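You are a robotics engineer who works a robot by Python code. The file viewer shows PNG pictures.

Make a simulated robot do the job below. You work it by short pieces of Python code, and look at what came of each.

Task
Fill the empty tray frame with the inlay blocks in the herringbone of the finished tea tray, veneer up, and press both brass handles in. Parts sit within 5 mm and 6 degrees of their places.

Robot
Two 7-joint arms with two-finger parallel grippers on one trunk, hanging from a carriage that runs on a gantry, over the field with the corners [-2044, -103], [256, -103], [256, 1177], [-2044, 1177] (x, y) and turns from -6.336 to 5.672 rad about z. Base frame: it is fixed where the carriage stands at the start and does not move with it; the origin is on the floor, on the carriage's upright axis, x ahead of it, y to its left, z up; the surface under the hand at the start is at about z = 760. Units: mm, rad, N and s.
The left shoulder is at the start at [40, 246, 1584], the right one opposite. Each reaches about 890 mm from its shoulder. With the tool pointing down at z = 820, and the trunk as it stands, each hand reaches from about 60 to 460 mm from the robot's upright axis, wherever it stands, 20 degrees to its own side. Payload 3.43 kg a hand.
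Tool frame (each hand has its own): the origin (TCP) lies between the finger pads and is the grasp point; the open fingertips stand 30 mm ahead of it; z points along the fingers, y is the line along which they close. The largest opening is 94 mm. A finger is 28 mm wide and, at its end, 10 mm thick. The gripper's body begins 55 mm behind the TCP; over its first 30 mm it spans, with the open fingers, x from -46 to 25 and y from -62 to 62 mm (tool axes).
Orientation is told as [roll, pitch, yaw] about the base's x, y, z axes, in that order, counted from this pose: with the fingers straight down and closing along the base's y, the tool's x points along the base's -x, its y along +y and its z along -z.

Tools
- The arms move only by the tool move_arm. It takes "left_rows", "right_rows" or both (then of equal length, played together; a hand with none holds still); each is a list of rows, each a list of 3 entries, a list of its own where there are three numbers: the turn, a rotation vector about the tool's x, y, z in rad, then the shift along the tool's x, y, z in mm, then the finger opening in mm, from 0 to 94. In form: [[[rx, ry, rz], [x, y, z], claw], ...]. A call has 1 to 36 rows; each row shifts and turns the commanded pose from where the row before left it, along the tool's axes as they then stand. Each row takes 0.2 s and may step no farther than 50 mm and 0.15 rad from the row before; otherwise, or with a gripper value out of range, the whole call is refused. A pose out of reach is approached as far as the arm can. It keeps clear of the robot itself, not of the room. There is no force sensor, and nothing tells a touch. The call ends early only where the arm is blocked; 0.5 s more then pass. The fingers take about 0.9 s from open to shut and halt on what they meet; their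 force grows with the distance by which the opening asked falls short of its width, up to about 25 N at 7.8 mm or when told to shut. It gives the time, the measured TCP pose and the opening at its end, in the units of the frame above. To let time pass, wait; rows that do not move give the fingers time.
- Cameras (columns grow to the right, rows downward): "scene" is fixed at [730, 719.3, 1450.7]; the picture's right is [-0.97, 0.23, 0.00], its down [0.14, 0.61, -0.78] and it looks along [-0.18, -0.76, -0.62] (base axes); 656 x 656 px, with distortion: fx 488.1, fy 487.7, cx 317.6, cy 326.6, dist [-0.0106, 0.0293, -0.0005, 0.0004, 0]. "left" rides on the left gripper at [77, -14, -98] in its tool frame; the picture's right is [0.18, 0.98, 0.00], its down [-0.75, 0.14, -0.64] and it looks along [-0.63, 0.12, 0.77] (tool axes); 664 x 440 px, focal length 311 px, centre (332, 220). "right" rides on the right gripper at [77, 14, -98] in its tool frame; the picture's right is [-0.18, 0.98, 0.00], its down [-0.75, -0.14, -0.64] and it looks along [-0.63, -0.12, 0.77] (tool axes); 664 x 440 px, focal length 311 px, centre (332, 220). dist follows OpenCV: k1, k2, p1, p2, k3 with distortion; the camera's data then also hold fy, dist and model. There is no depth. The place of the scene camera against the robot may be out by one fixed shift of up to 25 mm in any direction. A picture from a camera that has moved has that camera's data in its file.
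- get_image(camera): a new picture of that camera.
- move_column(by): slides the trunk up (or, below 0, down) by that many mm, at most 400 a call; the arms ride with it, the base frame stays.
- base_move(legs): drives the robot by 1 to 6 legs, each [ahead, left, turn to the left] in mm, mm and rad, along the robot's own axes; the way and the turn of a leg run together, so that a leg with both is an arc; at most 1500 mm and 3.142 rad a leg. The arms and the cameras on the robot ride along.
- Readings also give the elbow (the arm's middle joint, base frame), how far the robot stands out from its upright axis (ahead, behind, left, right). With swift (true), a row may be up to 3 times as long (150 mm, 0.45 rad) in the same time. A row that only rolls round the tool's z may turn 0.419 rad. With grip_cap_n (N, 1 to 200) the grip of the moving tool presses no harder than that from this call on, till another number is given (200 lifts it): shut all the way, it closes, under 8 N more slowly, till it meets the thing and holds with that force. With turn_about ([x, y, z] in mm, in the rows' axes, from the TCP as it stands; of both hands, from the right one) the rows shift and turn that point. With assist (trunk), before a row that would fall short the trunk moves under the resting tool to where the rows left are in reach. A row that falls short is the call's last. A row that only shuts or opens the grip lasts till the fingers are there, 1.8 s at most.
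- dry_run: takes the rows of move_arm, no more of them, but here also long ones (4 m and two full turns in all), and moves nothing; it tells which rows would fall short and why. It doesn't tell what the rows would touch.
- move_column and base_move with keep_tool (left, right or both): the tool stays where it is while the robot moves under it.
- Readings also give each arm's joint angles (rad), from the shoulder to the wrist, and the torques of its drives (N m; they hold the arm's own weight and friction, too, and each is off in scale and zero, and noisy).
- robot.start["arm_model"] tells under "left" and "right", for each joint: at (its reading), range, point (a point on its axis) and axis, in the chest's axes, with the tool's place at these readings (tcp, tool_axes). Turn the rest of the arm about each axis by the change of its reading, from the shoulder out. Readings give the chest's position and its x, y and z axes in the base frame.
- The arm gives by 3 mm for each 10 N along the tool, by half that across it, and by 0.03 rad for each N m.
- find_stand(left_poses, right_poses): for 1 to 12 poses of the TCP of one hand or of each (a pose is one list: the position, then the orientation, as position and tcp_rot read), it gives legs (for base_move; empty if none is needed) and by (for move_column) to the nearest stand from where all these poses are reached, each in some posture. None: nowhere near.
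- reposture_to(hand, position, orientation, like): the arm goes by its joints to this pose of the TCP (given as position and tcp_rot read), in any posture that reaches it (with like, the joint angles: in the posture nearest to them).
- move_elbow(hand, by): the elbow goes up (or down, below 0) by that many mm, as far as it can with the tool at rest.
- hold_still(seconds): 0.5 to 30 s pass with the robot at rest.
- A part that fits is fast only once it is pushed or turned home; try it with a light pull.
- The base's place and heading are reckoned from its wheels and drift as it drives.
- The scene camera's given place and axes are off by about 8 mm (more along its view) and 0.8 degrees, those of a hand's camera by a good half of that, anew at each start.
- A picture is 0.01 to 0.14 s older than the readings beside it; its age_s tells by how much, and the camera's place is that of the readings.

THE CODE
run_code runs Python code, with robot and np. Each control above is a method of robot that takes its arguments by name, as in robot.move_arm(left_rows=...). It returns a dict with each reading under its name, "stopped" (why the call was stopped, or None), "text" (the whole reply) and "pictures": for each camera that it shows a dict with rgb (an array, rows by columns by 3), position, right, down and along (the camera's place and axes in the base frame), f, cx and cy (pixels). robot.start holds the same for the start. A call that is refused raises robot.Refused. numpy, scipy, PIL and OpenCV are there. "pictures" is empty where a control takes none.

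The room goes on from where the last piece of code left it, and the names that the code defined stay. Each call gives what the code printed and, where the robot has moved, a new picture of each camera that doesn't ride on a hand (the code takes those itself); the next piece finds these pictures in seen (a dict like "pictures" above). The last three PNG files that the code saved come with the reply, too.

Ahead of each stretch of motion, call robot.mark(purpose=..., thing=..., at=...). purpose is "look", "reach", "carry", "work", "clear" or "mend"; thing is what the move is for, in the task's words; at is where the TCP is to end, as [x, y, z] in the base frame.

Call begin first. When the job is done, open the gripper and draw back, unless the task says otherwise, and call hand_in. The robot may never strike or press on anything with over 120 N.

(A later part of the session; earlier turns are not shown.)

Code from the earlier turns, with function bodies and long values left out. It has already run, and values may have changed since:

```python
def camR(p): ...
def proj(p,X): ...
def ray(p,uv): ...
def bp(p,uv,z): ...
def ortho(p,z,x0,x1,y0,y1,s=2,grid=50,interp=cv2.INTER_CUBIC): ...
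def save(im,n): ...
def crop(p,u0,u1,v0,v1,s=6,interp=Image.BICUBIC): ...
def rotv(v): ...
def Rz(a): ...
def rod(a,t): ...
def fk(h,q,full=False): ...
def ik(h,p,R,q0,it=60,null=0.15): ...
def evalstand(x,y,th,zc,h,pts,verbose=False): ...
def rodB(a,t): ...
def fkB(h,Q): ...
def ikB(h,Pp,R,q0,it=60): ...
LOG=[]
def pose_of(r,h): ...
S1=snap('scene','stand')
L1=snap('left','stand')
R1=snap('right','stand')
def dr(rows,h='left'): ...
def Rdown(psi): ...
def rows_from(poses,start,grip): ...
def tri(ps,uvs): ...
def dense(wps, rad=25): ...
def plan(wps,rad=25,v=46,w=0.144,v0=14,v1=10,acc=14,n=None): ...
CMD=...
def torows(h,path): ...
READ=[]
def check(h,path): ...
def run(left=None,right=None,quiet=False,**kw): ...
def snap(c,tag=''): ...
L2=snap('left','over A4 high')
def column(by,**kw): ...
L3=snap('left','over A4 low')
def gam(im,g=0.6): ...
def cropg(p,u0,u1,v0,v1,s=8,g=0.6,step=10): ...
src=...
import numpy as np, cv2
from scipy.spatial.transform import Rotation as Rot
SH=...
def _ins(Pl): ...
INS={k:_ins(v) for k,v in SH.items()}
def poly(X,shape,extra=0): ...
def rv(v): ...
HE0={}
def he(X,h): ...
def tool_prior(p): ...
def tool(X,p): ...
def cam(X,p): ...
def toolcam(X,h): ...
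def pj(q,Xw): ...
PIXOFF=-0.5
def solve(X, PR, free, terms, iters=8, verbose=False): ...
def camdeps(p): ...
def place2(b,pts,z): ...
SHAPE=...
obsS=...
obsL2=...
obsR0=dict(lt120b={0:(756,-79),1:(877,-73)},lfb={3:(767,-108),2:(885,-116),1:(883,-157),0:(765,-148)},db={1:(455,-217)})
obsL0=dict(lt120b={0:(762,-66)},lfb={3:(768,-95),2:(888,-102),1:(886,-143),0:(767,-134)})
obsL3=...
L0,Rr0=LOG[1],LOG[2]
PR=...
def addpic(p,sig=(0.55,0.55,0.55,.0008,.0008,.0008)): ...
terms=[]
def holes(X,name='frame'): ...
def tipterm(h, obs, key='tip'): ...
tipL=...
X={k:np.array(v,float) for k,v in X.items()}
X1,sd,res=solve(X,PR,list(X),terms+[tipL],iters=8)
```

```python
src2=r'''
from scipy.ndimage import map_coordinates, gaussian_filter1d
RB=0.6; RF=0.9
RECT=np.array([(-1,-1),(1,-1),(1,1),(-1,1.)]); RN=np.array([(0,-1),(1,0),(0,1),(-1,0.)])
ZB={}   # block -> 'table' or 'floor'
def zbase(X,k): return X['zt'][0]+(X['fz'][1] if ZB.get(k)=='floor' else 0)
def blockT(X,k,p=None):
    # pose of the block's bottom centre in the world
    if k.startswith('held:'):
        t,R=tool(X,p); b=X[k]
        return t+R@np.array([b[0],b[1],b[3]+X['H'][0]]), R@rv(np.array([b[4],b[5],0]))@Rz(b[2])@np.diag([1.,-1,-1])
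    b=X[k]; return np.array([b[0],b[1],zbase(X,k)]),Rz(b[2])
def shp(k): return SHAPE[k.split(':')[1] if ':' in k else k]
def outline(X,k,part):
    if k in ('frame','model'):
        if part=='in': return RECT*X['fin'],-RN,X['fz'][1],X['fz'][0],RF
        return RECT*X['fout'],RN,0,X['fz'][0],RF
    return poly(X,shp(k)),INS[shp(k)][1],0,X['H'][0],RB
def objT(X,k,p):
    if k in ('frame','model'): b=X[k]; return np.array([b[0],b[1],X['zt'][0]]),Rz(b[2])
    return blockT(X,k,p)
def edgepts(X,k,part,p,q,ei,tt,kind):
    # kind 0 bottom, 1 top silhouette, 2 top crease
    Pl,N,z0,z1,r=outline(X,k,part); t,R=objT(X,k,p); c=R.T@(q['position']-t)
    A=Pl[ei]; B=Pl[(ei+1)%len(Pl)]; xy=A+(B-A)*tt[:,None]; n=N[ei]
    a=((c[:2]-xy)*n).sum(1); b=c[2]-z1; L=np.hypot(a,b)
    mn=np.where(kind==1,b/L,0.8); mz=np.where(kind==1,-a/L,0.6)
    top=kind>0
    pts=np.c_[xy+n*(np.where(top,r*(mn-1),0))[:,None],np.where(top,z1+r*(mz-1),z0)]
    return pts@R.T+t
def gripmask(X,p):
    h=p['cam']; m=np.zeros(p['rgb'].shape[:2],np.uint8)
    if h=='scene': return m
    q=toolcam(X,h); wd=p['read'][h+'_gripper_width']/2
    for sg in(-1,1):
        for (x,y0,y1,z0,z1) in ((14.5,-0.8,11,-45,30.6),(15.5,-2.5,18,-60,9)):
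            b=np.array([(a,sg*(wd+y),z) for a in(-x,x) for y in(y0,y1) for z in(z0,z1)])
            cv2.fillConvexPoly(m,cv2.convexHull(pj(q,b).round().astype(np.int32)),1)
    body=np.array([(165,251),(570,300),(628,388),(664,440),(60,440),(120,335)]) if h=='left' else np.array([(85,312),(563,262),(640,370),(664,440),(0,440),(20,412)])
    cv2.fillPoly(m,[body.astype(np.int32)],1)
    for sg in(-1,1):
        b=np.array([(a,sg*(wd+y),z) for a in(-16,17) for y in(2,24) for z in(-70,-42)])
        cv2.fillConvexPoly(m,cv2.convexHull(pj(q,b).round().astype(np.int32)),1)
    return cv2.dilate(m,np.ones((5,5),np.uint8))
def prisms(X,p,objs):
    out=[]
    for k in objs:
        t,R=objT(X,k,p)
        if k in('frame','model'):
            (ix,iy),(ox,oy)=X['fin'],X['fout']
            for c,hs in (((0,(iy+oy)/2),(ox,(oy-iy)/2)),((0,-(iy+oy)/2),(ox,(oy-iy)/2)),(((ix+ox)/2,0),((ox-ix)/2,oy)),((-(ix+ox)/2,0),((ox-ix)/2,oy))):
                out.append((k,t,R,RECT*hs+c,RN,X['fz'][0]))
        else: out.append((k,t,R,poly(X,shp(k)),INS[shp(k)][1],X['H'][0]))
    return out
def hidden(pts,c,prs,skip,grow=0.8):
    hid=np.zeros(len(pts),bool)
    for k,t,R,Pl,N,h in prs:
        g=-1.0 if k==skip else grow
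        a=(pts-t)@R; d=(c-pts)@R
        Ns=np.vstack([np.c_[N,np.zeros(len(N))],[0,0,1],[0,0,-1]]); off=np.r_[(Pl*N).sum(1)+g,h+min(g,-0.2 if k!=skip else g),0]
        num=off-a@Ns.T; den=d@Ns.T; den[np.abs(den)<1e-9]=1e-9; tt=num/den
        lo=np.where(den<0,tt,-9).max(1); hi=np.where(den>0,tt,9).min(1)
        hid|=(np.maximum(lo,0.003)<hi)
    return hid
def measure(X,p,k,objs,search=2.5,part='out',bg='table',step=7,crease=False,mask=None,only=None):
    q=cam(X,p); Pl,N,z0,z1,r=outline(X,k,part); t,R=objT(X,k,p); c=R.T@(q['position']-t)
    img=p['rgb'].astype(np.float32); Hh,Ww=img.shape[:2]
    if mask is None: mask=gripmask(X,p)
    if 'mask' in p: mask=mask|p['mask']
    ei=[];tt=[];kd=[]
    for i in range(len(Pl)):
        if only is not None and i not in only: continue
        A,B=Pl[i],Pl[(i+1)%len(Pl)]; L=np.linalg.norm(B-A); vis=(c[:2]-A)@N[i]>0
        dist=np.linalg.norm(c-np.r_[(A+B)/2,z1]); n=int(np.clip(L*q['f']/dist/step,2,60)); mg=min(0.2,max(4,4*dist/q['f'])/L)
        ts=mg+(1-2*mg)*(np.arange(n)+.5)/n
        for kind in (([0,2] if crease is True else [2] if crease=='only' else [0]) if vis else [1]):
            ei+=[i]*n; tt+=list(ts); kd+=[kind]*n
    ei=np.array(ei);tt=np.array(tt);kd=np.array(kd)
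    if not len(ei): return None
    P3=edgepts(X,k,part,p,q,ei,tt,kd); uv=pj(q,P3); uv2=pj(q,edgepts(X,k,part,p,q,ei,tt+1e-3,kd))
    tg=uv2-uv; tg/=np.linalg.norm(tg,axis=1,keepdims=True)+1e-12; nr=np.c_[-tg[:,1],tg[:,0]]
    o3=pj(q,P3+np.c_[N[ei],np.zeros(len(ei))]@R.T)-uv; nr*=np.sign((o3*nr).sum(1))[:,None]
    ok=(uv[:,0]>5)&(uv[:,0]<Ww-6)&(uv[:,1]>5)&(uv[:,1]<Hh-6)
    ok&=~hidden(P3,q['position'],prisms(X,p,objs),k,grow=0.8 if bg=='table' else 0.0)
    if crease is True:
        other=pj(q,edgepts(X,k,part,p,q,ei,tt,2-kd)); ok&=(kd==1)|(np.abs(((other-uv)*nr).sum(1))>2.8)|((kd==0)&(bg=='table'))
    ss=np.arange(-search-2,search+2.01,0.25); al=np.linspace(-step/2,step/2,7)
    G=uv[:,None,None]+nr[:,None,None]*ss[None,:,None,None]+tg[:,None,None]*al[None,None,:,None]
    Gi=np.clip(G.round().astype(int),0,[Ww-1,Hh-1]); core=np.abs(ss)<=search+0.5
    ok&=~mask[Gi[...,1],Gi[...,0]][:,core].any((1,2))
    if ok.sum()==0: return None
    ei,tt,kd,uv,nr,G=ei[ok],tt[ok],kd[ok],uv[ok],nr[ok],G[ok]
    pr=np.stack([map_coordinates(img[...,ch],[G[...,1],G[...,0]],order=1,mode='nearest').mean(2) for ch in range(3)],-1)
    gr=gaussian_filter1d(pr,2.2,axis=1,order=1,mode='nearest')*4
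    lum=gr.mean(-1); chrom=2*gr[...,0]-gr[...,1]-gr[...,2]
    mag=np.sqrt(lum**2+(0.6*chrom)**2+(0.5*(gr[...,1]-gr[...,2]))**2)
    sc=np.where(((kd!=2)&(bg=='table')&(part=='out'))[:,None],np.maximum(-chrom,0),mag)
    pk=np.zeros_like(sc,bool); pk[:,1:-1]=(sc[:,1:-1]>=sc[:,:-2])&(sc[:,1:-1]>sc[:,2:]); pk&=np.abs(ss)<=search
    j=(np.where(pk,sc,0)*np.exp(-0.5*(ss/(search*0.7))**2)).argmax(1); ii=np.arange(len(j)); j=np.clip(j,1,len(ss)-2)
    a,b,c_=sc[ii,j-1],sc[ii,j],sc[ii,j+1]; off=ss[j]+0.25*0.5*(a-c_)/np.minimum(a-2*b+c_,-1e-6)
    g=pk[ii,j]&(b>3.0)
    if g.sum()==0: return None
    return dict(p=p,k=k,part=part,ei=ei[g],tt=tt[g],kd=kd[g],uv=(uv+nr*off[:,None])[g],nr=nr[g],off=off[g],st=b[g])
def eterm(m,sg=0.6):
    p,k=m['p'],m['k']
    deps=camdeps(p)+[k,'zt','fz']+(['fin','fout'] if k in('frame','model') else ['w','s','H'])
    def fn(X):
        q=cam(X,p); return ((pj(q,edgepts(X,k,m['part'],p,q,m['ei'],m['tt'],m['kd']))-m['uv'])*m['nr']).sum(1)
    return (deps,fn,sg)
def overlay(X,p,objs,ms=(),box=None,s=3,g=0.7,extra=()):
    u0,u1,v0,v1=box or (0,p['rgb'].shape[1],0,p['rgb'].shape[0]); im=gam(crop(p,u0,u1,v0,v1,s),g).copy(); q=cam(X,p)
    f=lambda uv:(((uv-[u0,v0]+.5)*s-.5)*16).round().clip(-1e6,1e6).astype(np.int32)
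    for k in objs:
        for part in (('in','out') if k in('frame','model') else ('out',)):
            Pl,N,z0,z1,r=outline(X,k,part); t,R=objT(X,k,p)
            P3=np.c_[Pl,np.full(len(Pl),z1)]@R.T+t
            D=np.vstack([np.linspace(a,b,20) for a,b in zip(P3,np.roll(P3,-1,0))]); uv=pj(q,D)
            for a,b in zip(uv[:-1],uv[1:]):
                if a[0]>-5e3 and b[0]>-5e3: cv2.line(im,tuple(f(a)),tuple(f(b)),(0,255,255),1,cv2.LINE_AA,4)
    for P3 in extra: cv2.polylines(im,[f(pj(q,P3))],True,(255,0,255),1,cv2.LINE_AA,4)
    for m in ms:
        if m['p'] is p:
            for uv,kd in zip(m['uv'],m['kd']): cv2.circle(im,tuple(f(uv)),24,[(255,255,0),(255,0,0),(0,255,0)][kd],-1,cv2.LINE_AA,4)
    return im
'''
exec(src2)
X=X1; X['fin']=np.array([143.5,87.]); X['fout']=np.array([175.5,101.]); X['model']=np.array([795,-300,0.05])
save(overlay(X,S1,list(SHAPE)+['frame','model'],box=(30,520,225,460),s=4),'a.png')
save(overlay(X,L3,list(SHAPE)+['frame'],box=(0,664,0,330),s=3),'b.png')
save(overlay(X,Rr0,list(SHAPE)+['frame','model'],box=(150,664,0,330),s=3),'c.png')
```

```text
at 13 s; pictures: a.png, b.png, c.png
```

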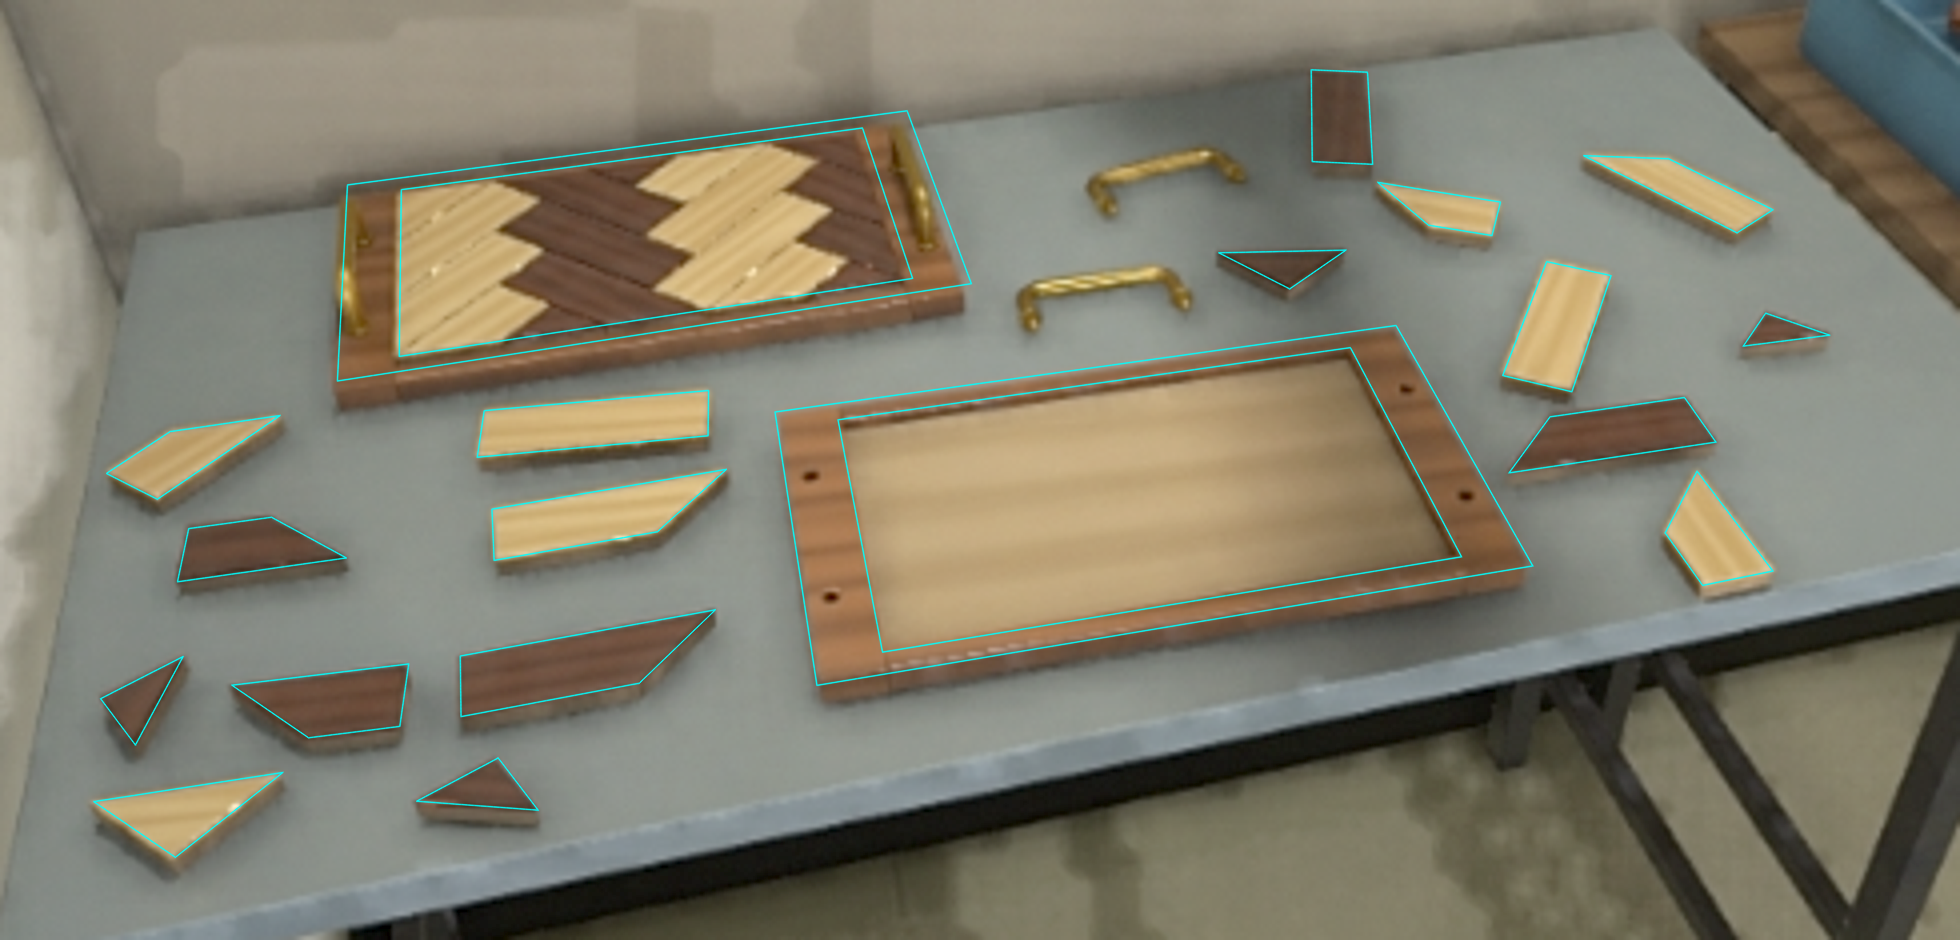

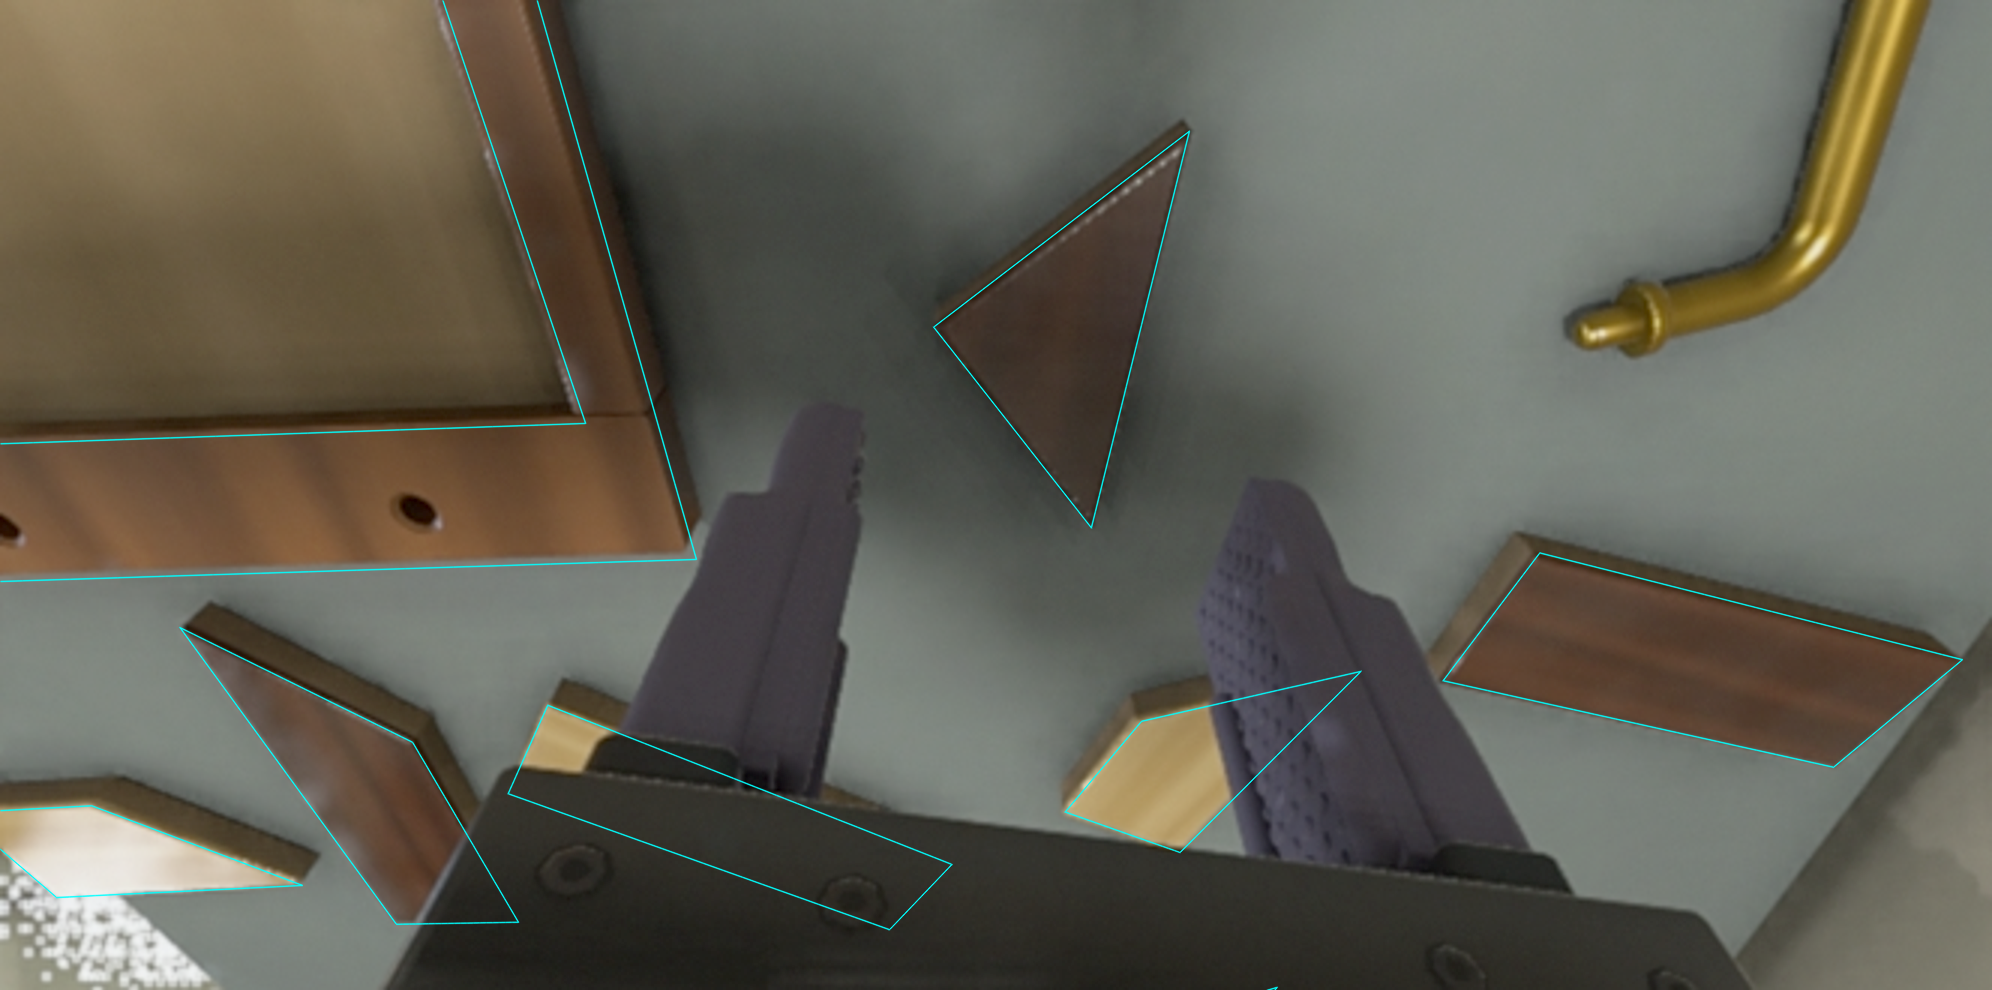

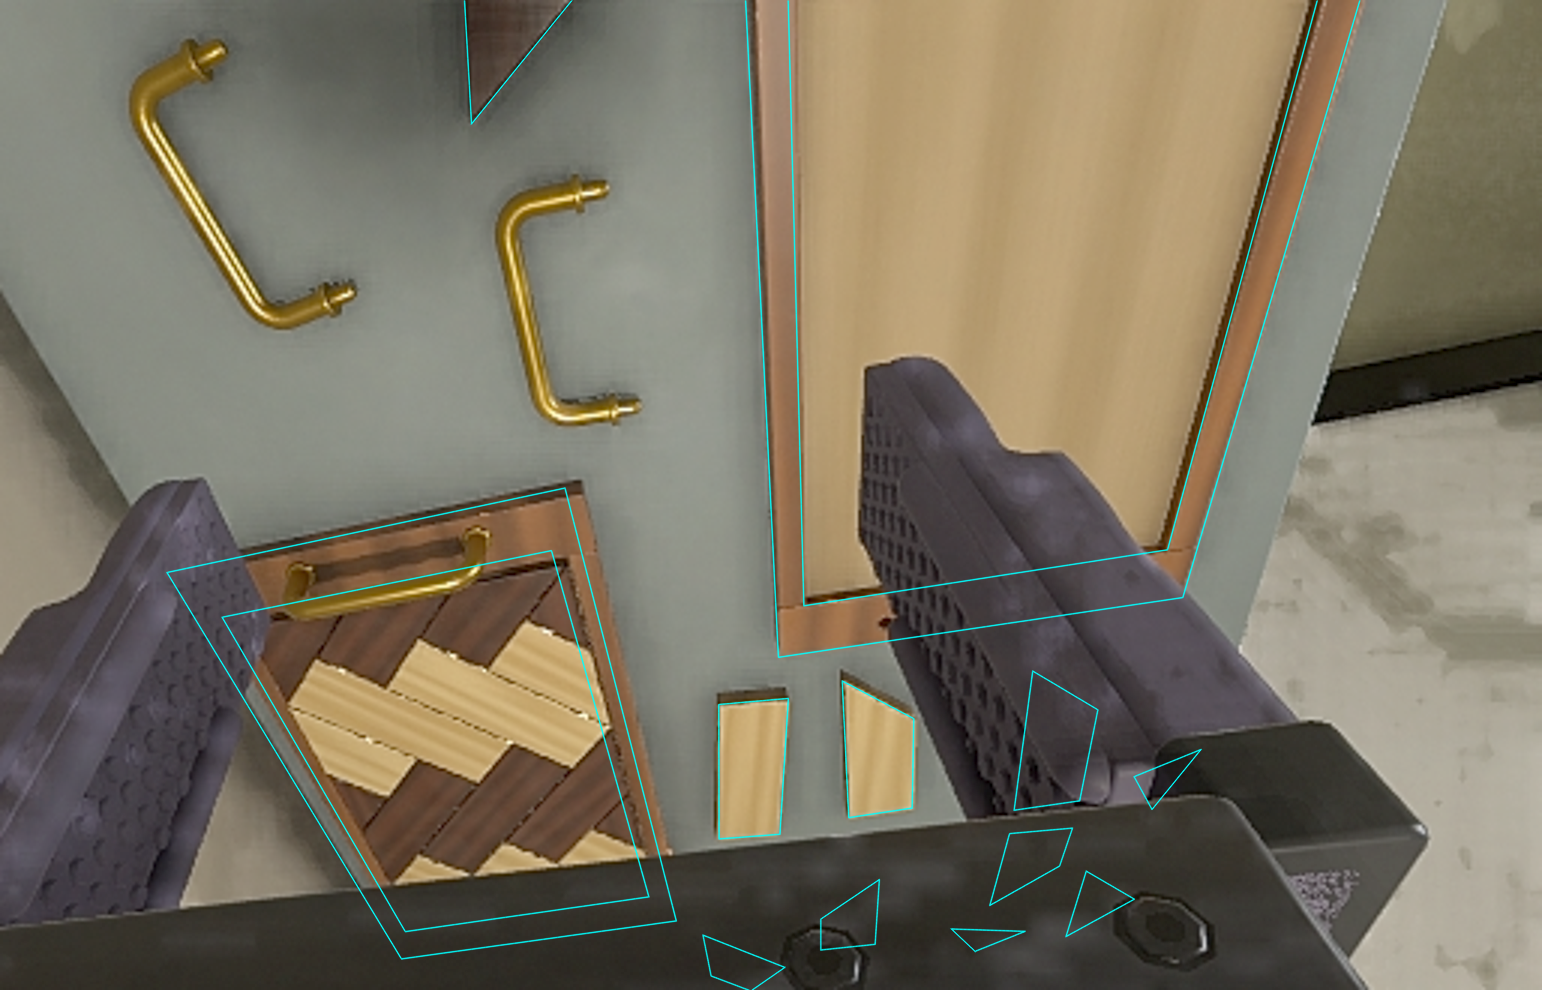

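```python
X['fin']=np.array([141.9,85.5]); X['fout']=np.array([173.5,99.8]); X['model']=np.array([797,-297,0.05])
PR['fz']=([16.,8.],[3,3]); PR['s']=([.6],[.5]); PR['H']=([10.],[2]); PR['fin']=([142,85.5],[3,3]); PR['fout']=([173.5,100],[3,3])
ALL=list(SHAPE)+['frame','model']
tipL=tipterm('left',[(94,-1,1,248.2,128.8),(94,1,1,451.7,164.5),(94,1,0,429.8,209.2),(58.8,-1,1,287.3,136.2),(58.8,1,1,415.8,158.2),(58.8,1,0,397.8,203.5)])
holeterms=terms[-5:]
addpic(L1); addpic(R1)
PICS=[S1,L0,Rr0,L1,R1,L2,L3]
for search in (3.5,2.5,1.8):
    ms=[]
    for p in PICS:
        mk=gripmask(X,p)
        for k in SHAPE:
            if k=='lt80a' and p['cam']!='scene': continue
            m=measure(X,p,k,ALL,search,mask=mk,step=5 if p is S1 else 7)
            if m: ms.append(m)
        for part in ('in','out'):
            m=measure(X,p,'frame',ALL,search,part=part,mask=mk,step=14,crease=True)
            if m: ms.append(m)
    T=[eterm(m) for m in ms]
    X,sd,res=solve(X,PR,[k for k in X if k!='model'],T+holeterms+[tipL],iters=4)
    print(search,sum(len(m['ei']) for m in ms),np.median(np.abs(np.concatenate(res))))
for k in X:
    if k not in SHAPE and k!='model': print(k,X[k].round(4),sd[k].round(4))
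for p in PICS: print(p['idx'],np.median(np.abs(np.concatenate([r for m,r in zip(ms,res) if m['p'] is p]))))
save(overlay(X,L3,[],ms,box=(0,664,0,330),s=3),'b.png')
save(overlay(X,L2,[],ms,box=(60,540,0,250),s=4),'c.png')
```

```text
3.5 888 0.198465563235382
2.5 901 0.18999762689898916
1.8 881 0.17184457116879473
w [40.1874] [0.1755]
s [0.7437] [0.0878]
zt [758.3251] [1.0262]
H [10.532] [0.2581]
scene [ 7.8061 -1.5774 -7.926   0.0159  0.0136 -0.0017] [3.0163 3.088  3.1443 0.0023 0.0014 0.0025]
he_left [-1.8058 -7.1737 -0.8625  0.0046  0.0042  0.0003] [0.3173 0.2812 0.2865 0.0011 0.0015 0.0022]
he_right [-4.3669  1.5549  6.1179  0.0106 -0.0081 -0.0042] [1.6824 1.9208 1.5224 0.0037 0.0033 0.0028]
base0 [-0.0823  2.3215 -0.0016] [1.4823 1.8645 0.0023]
frame [560.0003 -13.9223   0.0101] [0.7288 0.796  0.0026]
hole [163.0273  44.9788] [0.627  0.2757]
fz [14.7532  7.9685] [0.2475 0.3197]
tip [ 13.4137 -11.    ] [   0.1248 1000.    ]
pic6 [ 0.2862 -0.0817  0.1553  0.0001 -0.0002  0.0004] [0.4503 0.4216 0.4537 0.0007 0.0008 0.0006]
pic2 [ 0.1277 -0.0948  0.1108 -0.     -0.0002 -0.0003] [0.5196 0.507  0.5159 0.0008 0.0008 0.0008]
pic1 [-0.1279  0.1019 -0.1775  0.0003  0.0001  0.0001] [0.5197 0.5068 0.4849 0.0007 0.0008 0.0008]
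pic8 [ 0.0679 -0.3183 -0.0001 -0.0001  0.0004 -0.0005] [0.3775 0.3868 0.5187 0.0007 0.0008 0.0007]
fin [142.8262  85.3628] [0.5567 0.2731]
fout [175.2073  99.1098] [0.6363 0.3162]
pic4 [-0.4863  0.3564  0.1461  0.0002  0.0004 -0.0001] [0.455  0.4673 0.5283 0.0008 0.0008 0.0008]
pic5 [ 0.1266  0.0377 -0.2264  0.0001  0.0001  0.0003] [0.5078 0.5167 0.5212 0.0008 0.0008 0.0008]
3 0.14453012500121834
1 0.177265873750718
2 0.18255045604703682
4 0.20801255195331853
5 0.2021177522684691
6 0.3480453217728734
8 0.13846163359944877
at 13 s; pictures: b.png, c.png
```

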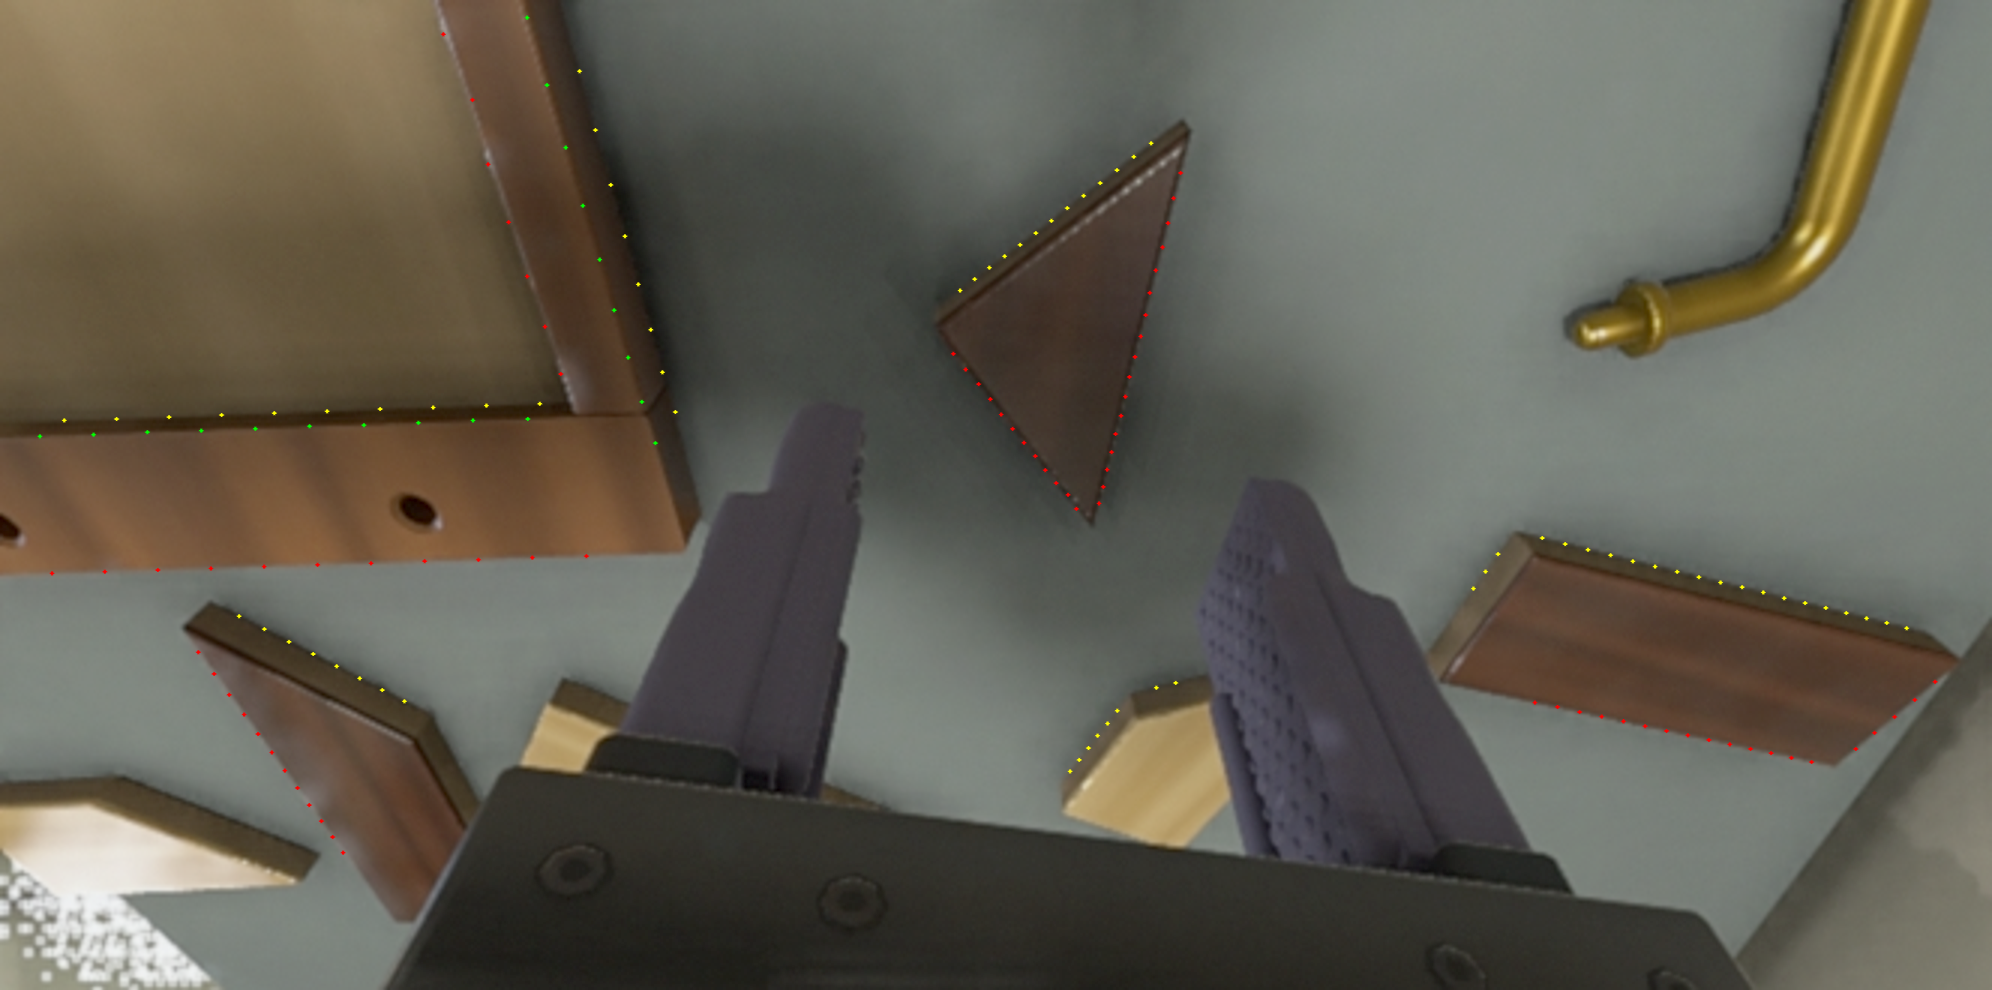

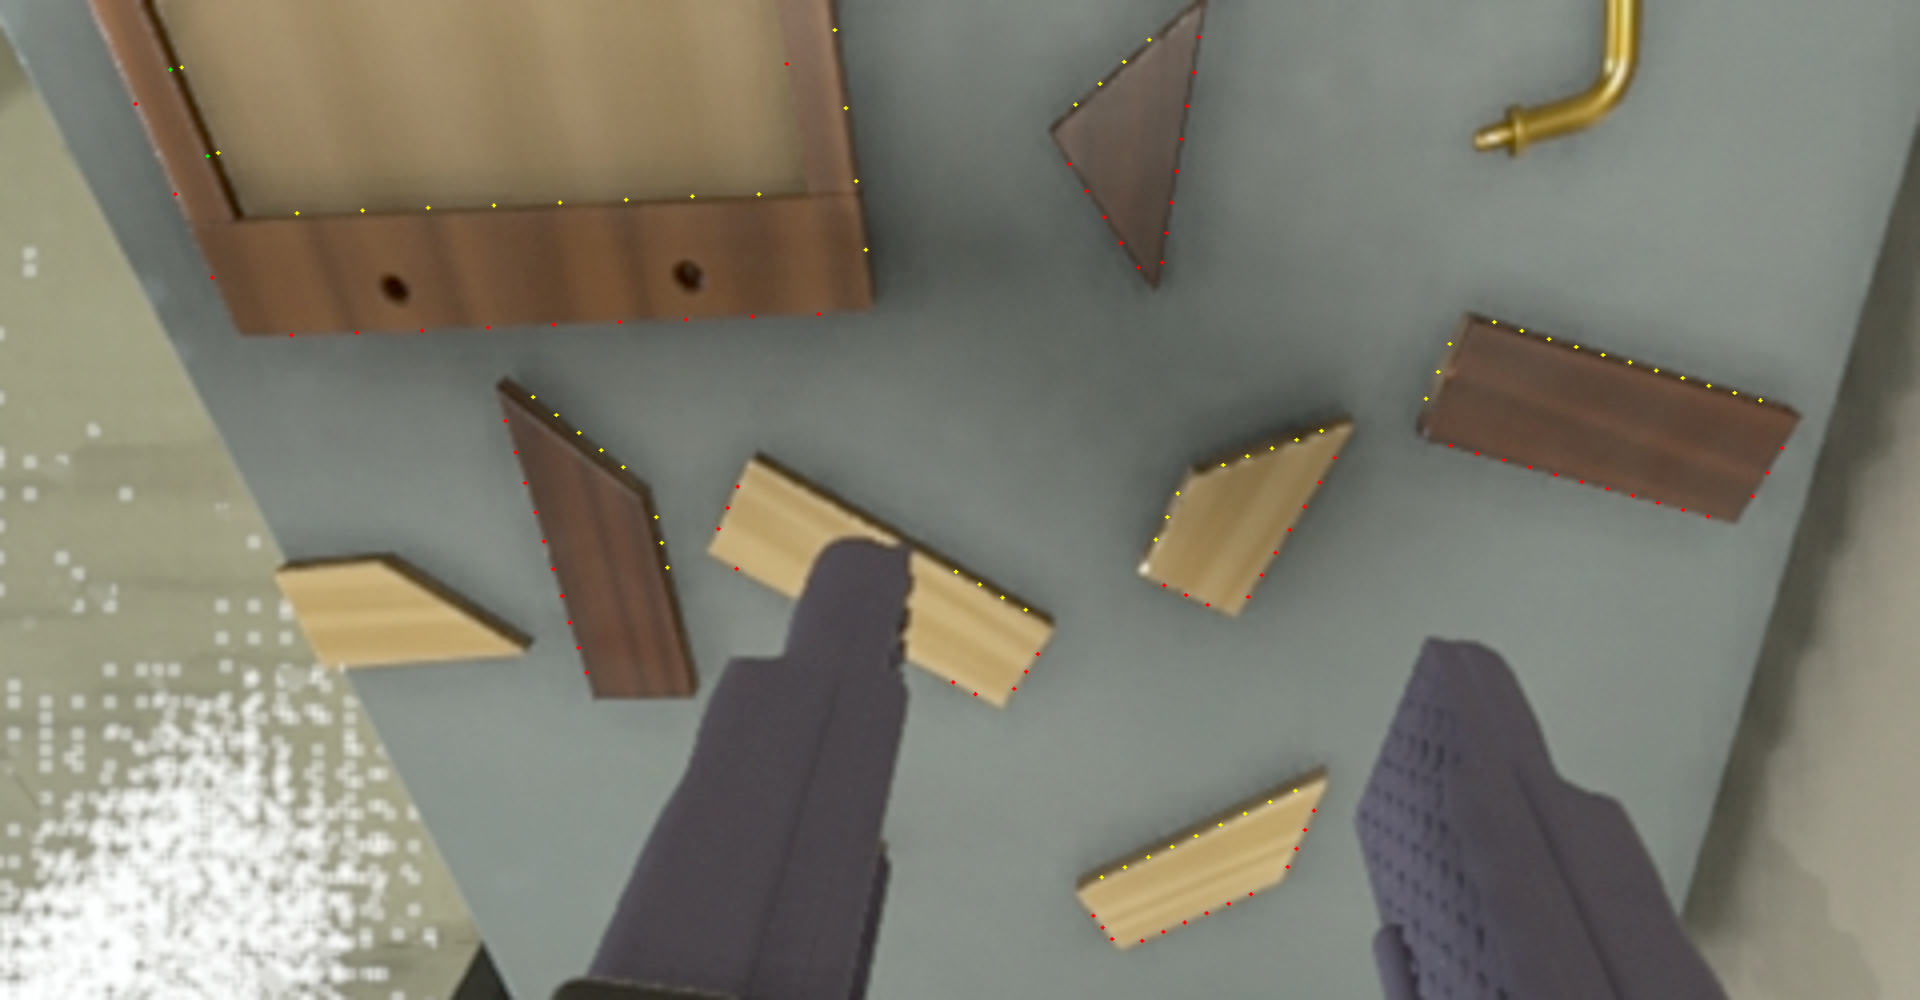

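```python
PR['w']=([40.],[.02])
X,sd,res=solve(X,PR,[k for k in X if k!='model'],T+holeterms+[tipL],iters=4)
for k in ('w','s','zt','H','he_left','frame','hole','fz','fin','fout','db'): print(k,X[k].round(3),sd[k].round(3))
U=40/np.sqrt(2)
PAT=dict(A4=('big',[(0,2),(0,0),(2,0)]),A3=('t80',[(0,4),(0,2),(1,1),(2,2)]),A2=('t80',[(0,6),(0,4),(1,3),(2,4)]),A1=('small',[(0,6),(1,5),(2,6)]),
 B1=('t80',[(1,5),(2,4),(4,6),(2,6)]),B2=('full',[(1,3),(2,2),(5,5),(4,6)]),B3=('full',[(1,1),(2,0),(5,3),(4,4)]),B4=('t80',[(2,0),(4,0),(5,1),(4,2)]),
 C5=('small',[(4,0),(6,0),(5,1)]),C4=('t120',[(4,2),(6,0),(8,0),(5,3)]),C3=('full',[(4,4),(7,1),(8,2),(5,5)]),C2=('t120',[(4,6),(7,3),(8,4),(6,6)]),C1=('small',[(6,6),(7,5),(8,6)]),
 D1=('t80',[(7,5),(8,4),(10,6),(8,6)]),D2=('t120',[(7,3),(8,2),(10,4),(10,6)]),D3=('t120',[(7,1),(8,0),(10,2),(10,4)]),D4=('big',[(8,0),(10,0),(10,2)]))
TG={}
for n,(s_,pts) in PAT.items():
    b=(np.array(pts,float)-[5,3])*U; a=SH[s_]*40; best=None
    for sft in range(len(a)):
        bb=np.roll(b,sft,0); da=a-a.mean(0); db_=bb-bb.mean(0); t=np.arctan2((da[:,0]*db_[:,1]-da[:,1]*db_[:,0]).sum(),(da*db_).sum())
        o=bb.mean(0)-Rz(t)[:2,:2]@a.mean(0); e=np.abs(a@Rz(t)[:2,:2].T+o-bb).max()
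        if best is None or e<best[0]: best=(e,np.r_[o,t])
    assert best[0]<1e-6,n; TG[n]=best[1]
def comp(a,b): return np.r_[a[:2]+Rz(a[2])[:2,:2]@b[:2],a[2]+b[2]]
def inv2(a): return np.r_[-Rz(-a[2])[:2,:2]@a[:2],-a[2]]
wrap=lambda a:(a+np.pi)%(2*np.pi)-np.pi
for n in TG: t=comp(X['frame'],TG[n]); print(n,PAT[n][0],t[:2].round(),round(np.degrees(t[2])))
for k in SHAPE: print(k,X[k][:2].round(),round(np.degrees(X[k][2])))
# check the pattern on the finished tray
X['model']=np.array([800,-293,0.052])
save(overlay(X,S1,['model'],box=(100,285,245,335),s=9,extra=[place2(comp(X['model'],TG[n]),SH[PAT[n][0]]*40,X['zt'][0]+18.5) for n in TG]),'a.png')
def psi_of(R): return np.arctan2(-R[1,0],-R[0,0])
def gwidth(k): Pl=poly(X,SHAPE[k]); return Pl[:,1].max()-Pl[:,1].min(),(Pl[:,1].max()+Pl[:,1].min())/2
DEPTH=4.6
def grasp_pose(k,psi_near,gx=0):
    b=X[k]; wd,ym=gwidth(k); g=comp(b,np.array([gx,ym,0])); psi=psi_near+wrap(2*(b[2]-psi_near))/2
    return np.array([g[0],g[1],X['zt'][0]+X['H'][0]-DEPTH+30]),psi
g,psi=grasp_pose('db',np.radians(-192)); print(g,np.degrees(psi),gwidth('db'),tool(X,L3)[0],CMD['left'][0])
```

```text
w [40.002] [0.02]
s [0.687] [0.071]
zt [758.795] [0.911]
H [10.563] [0.256]
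he_left [-1.835 -7.147 -0.867  0.005  0.004  0.   ] [0.316 0.281 0.287 0.001 0.001 0.002]
frame [559.903 -14.197   0.01 ] [0.724 0.749 0.003]
hole [162.763  44.92 ] [0.573 0.269]
fz [14.75   7.973] [0.247 0.319]
fin [142.594  85.25 ] [0.51  0.248]
fout [174.923  98.973] [0.574 0.285]
db [ 428.54  -190.596   -0.173] [0.429 0.388 0.004]
A4 big [433. -86.] 136
A3 t80 [444. -41.] 136
A2 t80 [444.  16.] 136
A1 small [446.  55.] 181
B1 t80 [477.  44.] 46
B2 full [503.  14.] -134
B3 full [504. -43.] -134
B4 t80 [529. -74.] -134
C5 small [561. -85.] 1
C4 t120 [582. -63.] 136
C3 full [588. -14.] -44
C2 t120 [595.  36.] -44
C1 small [616.  57.] 181
D1 t80 [647.  46.] 46
D2 t120 [666.   8.] -134
D3 t120 [666. -48.] -134
D4 big [688. -84.] -134
lt80a [283.  87.] -84
dt120a [298.  -8.] 180
dsa [166. -77.] 177
lfa [ 290. -106.] 56
lt120a [ 150. -223.] 119
lt80b [ 306. -226.] -29
df [ 342. -354.] 74
db [ 429. -191.] -10
dsb [882. 110.] 164
lb [1007.  105.] -1
dt120b [846.  48.] 3
dt80a [943.  50.] -4
dsc [1040.   25.] -105
lt120b [833. -54.] 3
dt80b [1007.  -70.] 180
lfb [ 832. -131.] -4
lt80c [1044. -149.] -136
[ 428.51516318 -190.73613099  794.7579273 ] -189.90781207602745 (np.float64(38.34349067488384), np.float64(-0.1422981669735517)) [ 417.3036497  -190.24136139  844.85909003] [ 418. -192.  844.]
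at 13 s; pictures: a.png
```

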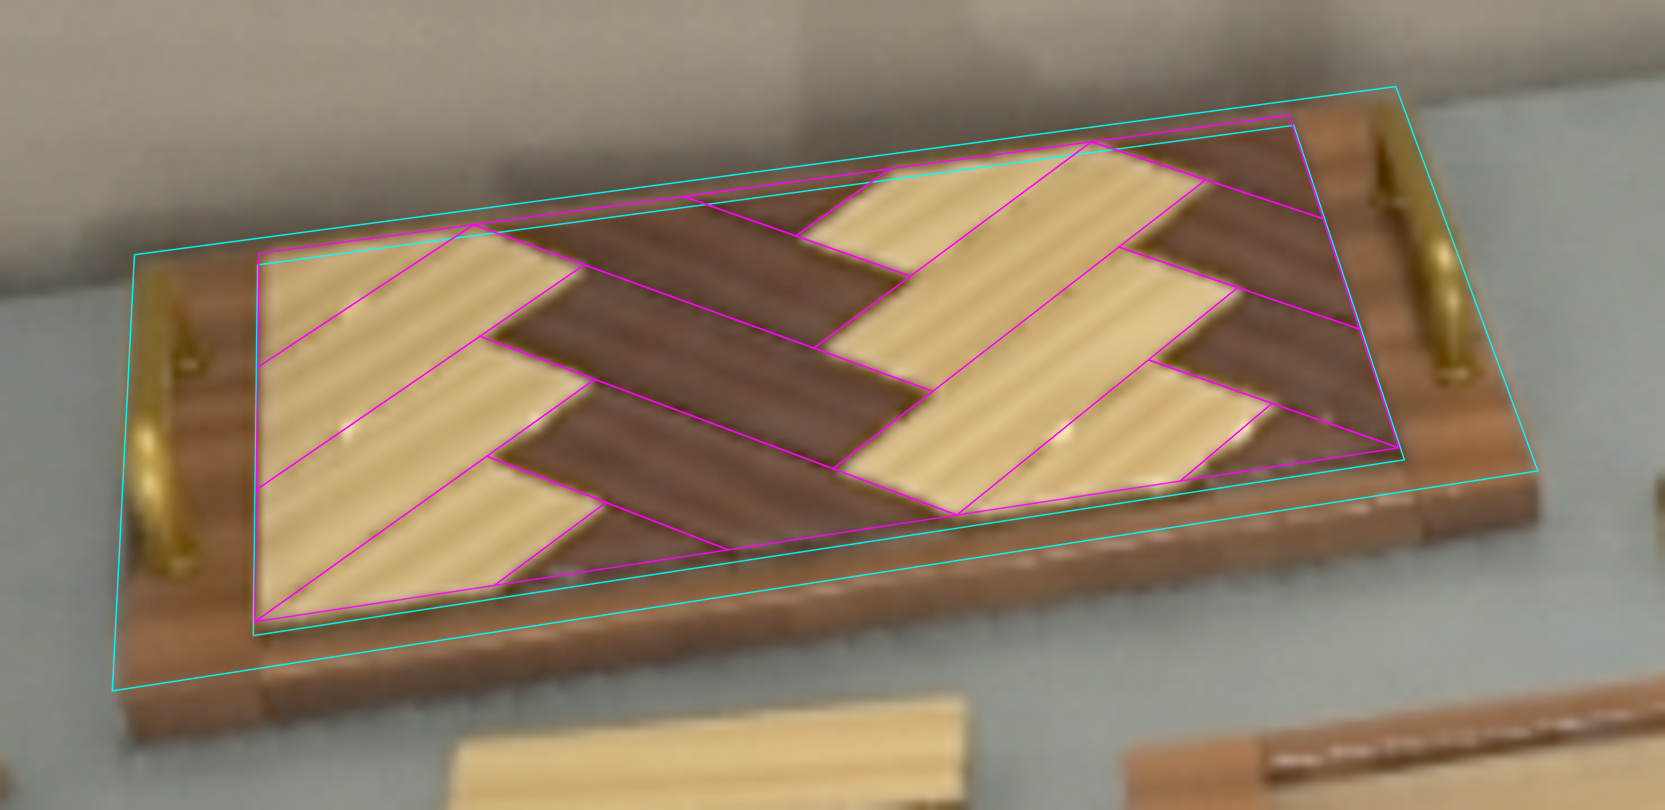

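```python
def off_from(p,h='left'):
    t,R=tool(X,p); c=p['cmd'][h]
    return t-c[0], wrap(psi_of(R)-psi_of(c[1]))
OFF,OPSI=off_from(L3); print(OFF,OPSI)
robot.mark(purpose='reach',thing='inlay block (big dark triangle)',at=[float(v) for v in g])
tp=g-OFF; Rg=Rdown(psi-OPSI)
r=run(plan([CMD['left'],(tp+[0,0,18],Rg,52),(tp,Rg,52)],rad=10,v0=12,v1=4,acc=8))
p=snap('left','db grasp'); addpic(p)
def fit_view(p,objs,free,searches=(6,3,1.8),extra=(),frame=True,allobjs=None):
    global X
    mk=gripmask(X,p); allobjs=allobjs or ALL
    for search in searches:
        ms=[]
        for k in objs:
            m=measure(X,p,k,allobjs,search,mask=mk,bg='table' if (ZB.get(k)!='floor') else 'any')
            if m: ms.append(m)
        if frame:
            for part in('in','out'):
                m=measure(X,p,'frame',allobjs,search,part=part,mask=mk,step=12,crease=True)
                if m: ms.append(m)
        X,sd,res=solve(X,PR,free,[eterm(m) for m in ms]+list(extra),iters=4)
    return ms,sd,res
ms4,sd,res=fit_view(p,['db','df','dt120a','lt80b'],['pic%d'%p['idx']])
print(X['pic%d'%p['idx']].round(4),sd,[ (m['k'],len(r_),np.median(np.abs(r_)).round(2)) for m,r_ in zip(ms4,res)])
print(tool(X,p)[0],g); L4=p
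save(overlay(X,p,['db','frame'],ms4,box=(0,664,0,330),s=3),'b.png')
```

```text
[-0.6963503   1.75863861  0.85909003] -0.0005753049795322873
left t 13.8 n 5 cmd [ 429.2 -192.5  793.9] d [-1.5  2.5  1. ] drot [ 0.    -0.005  0.002] w 51.8 q [-0.089, -0.019, 0.01, 1.686, -0.672, -1.606, -1.025] chest [253.7, 206.3, 1345.4] {"left joints allow a turn about the tool's z of": [2.618, -5.585]}
[ 0.4908 -0.7353  0.3903  0.0007  0.001  -0.0016] {'pic9': array([0.07662117, 0.04614217, 0.08180207, 0.00040741, 0.00059282, 0.00040123])} [('db', 53, np.float64(0.44)), ('df', 29, np.float64(0.11)), ('dt120a', 20, np.float64(0.44)), ('frame', 29, np.float64(0.17)), ('frame', 42, np.float64(0.24))]
[ 427.76279803 -190.41088934  794.77979828] [ 428.51516318 -190.73613099  794.7579273 ]
at 14 s; pictures: scene, b.png
```

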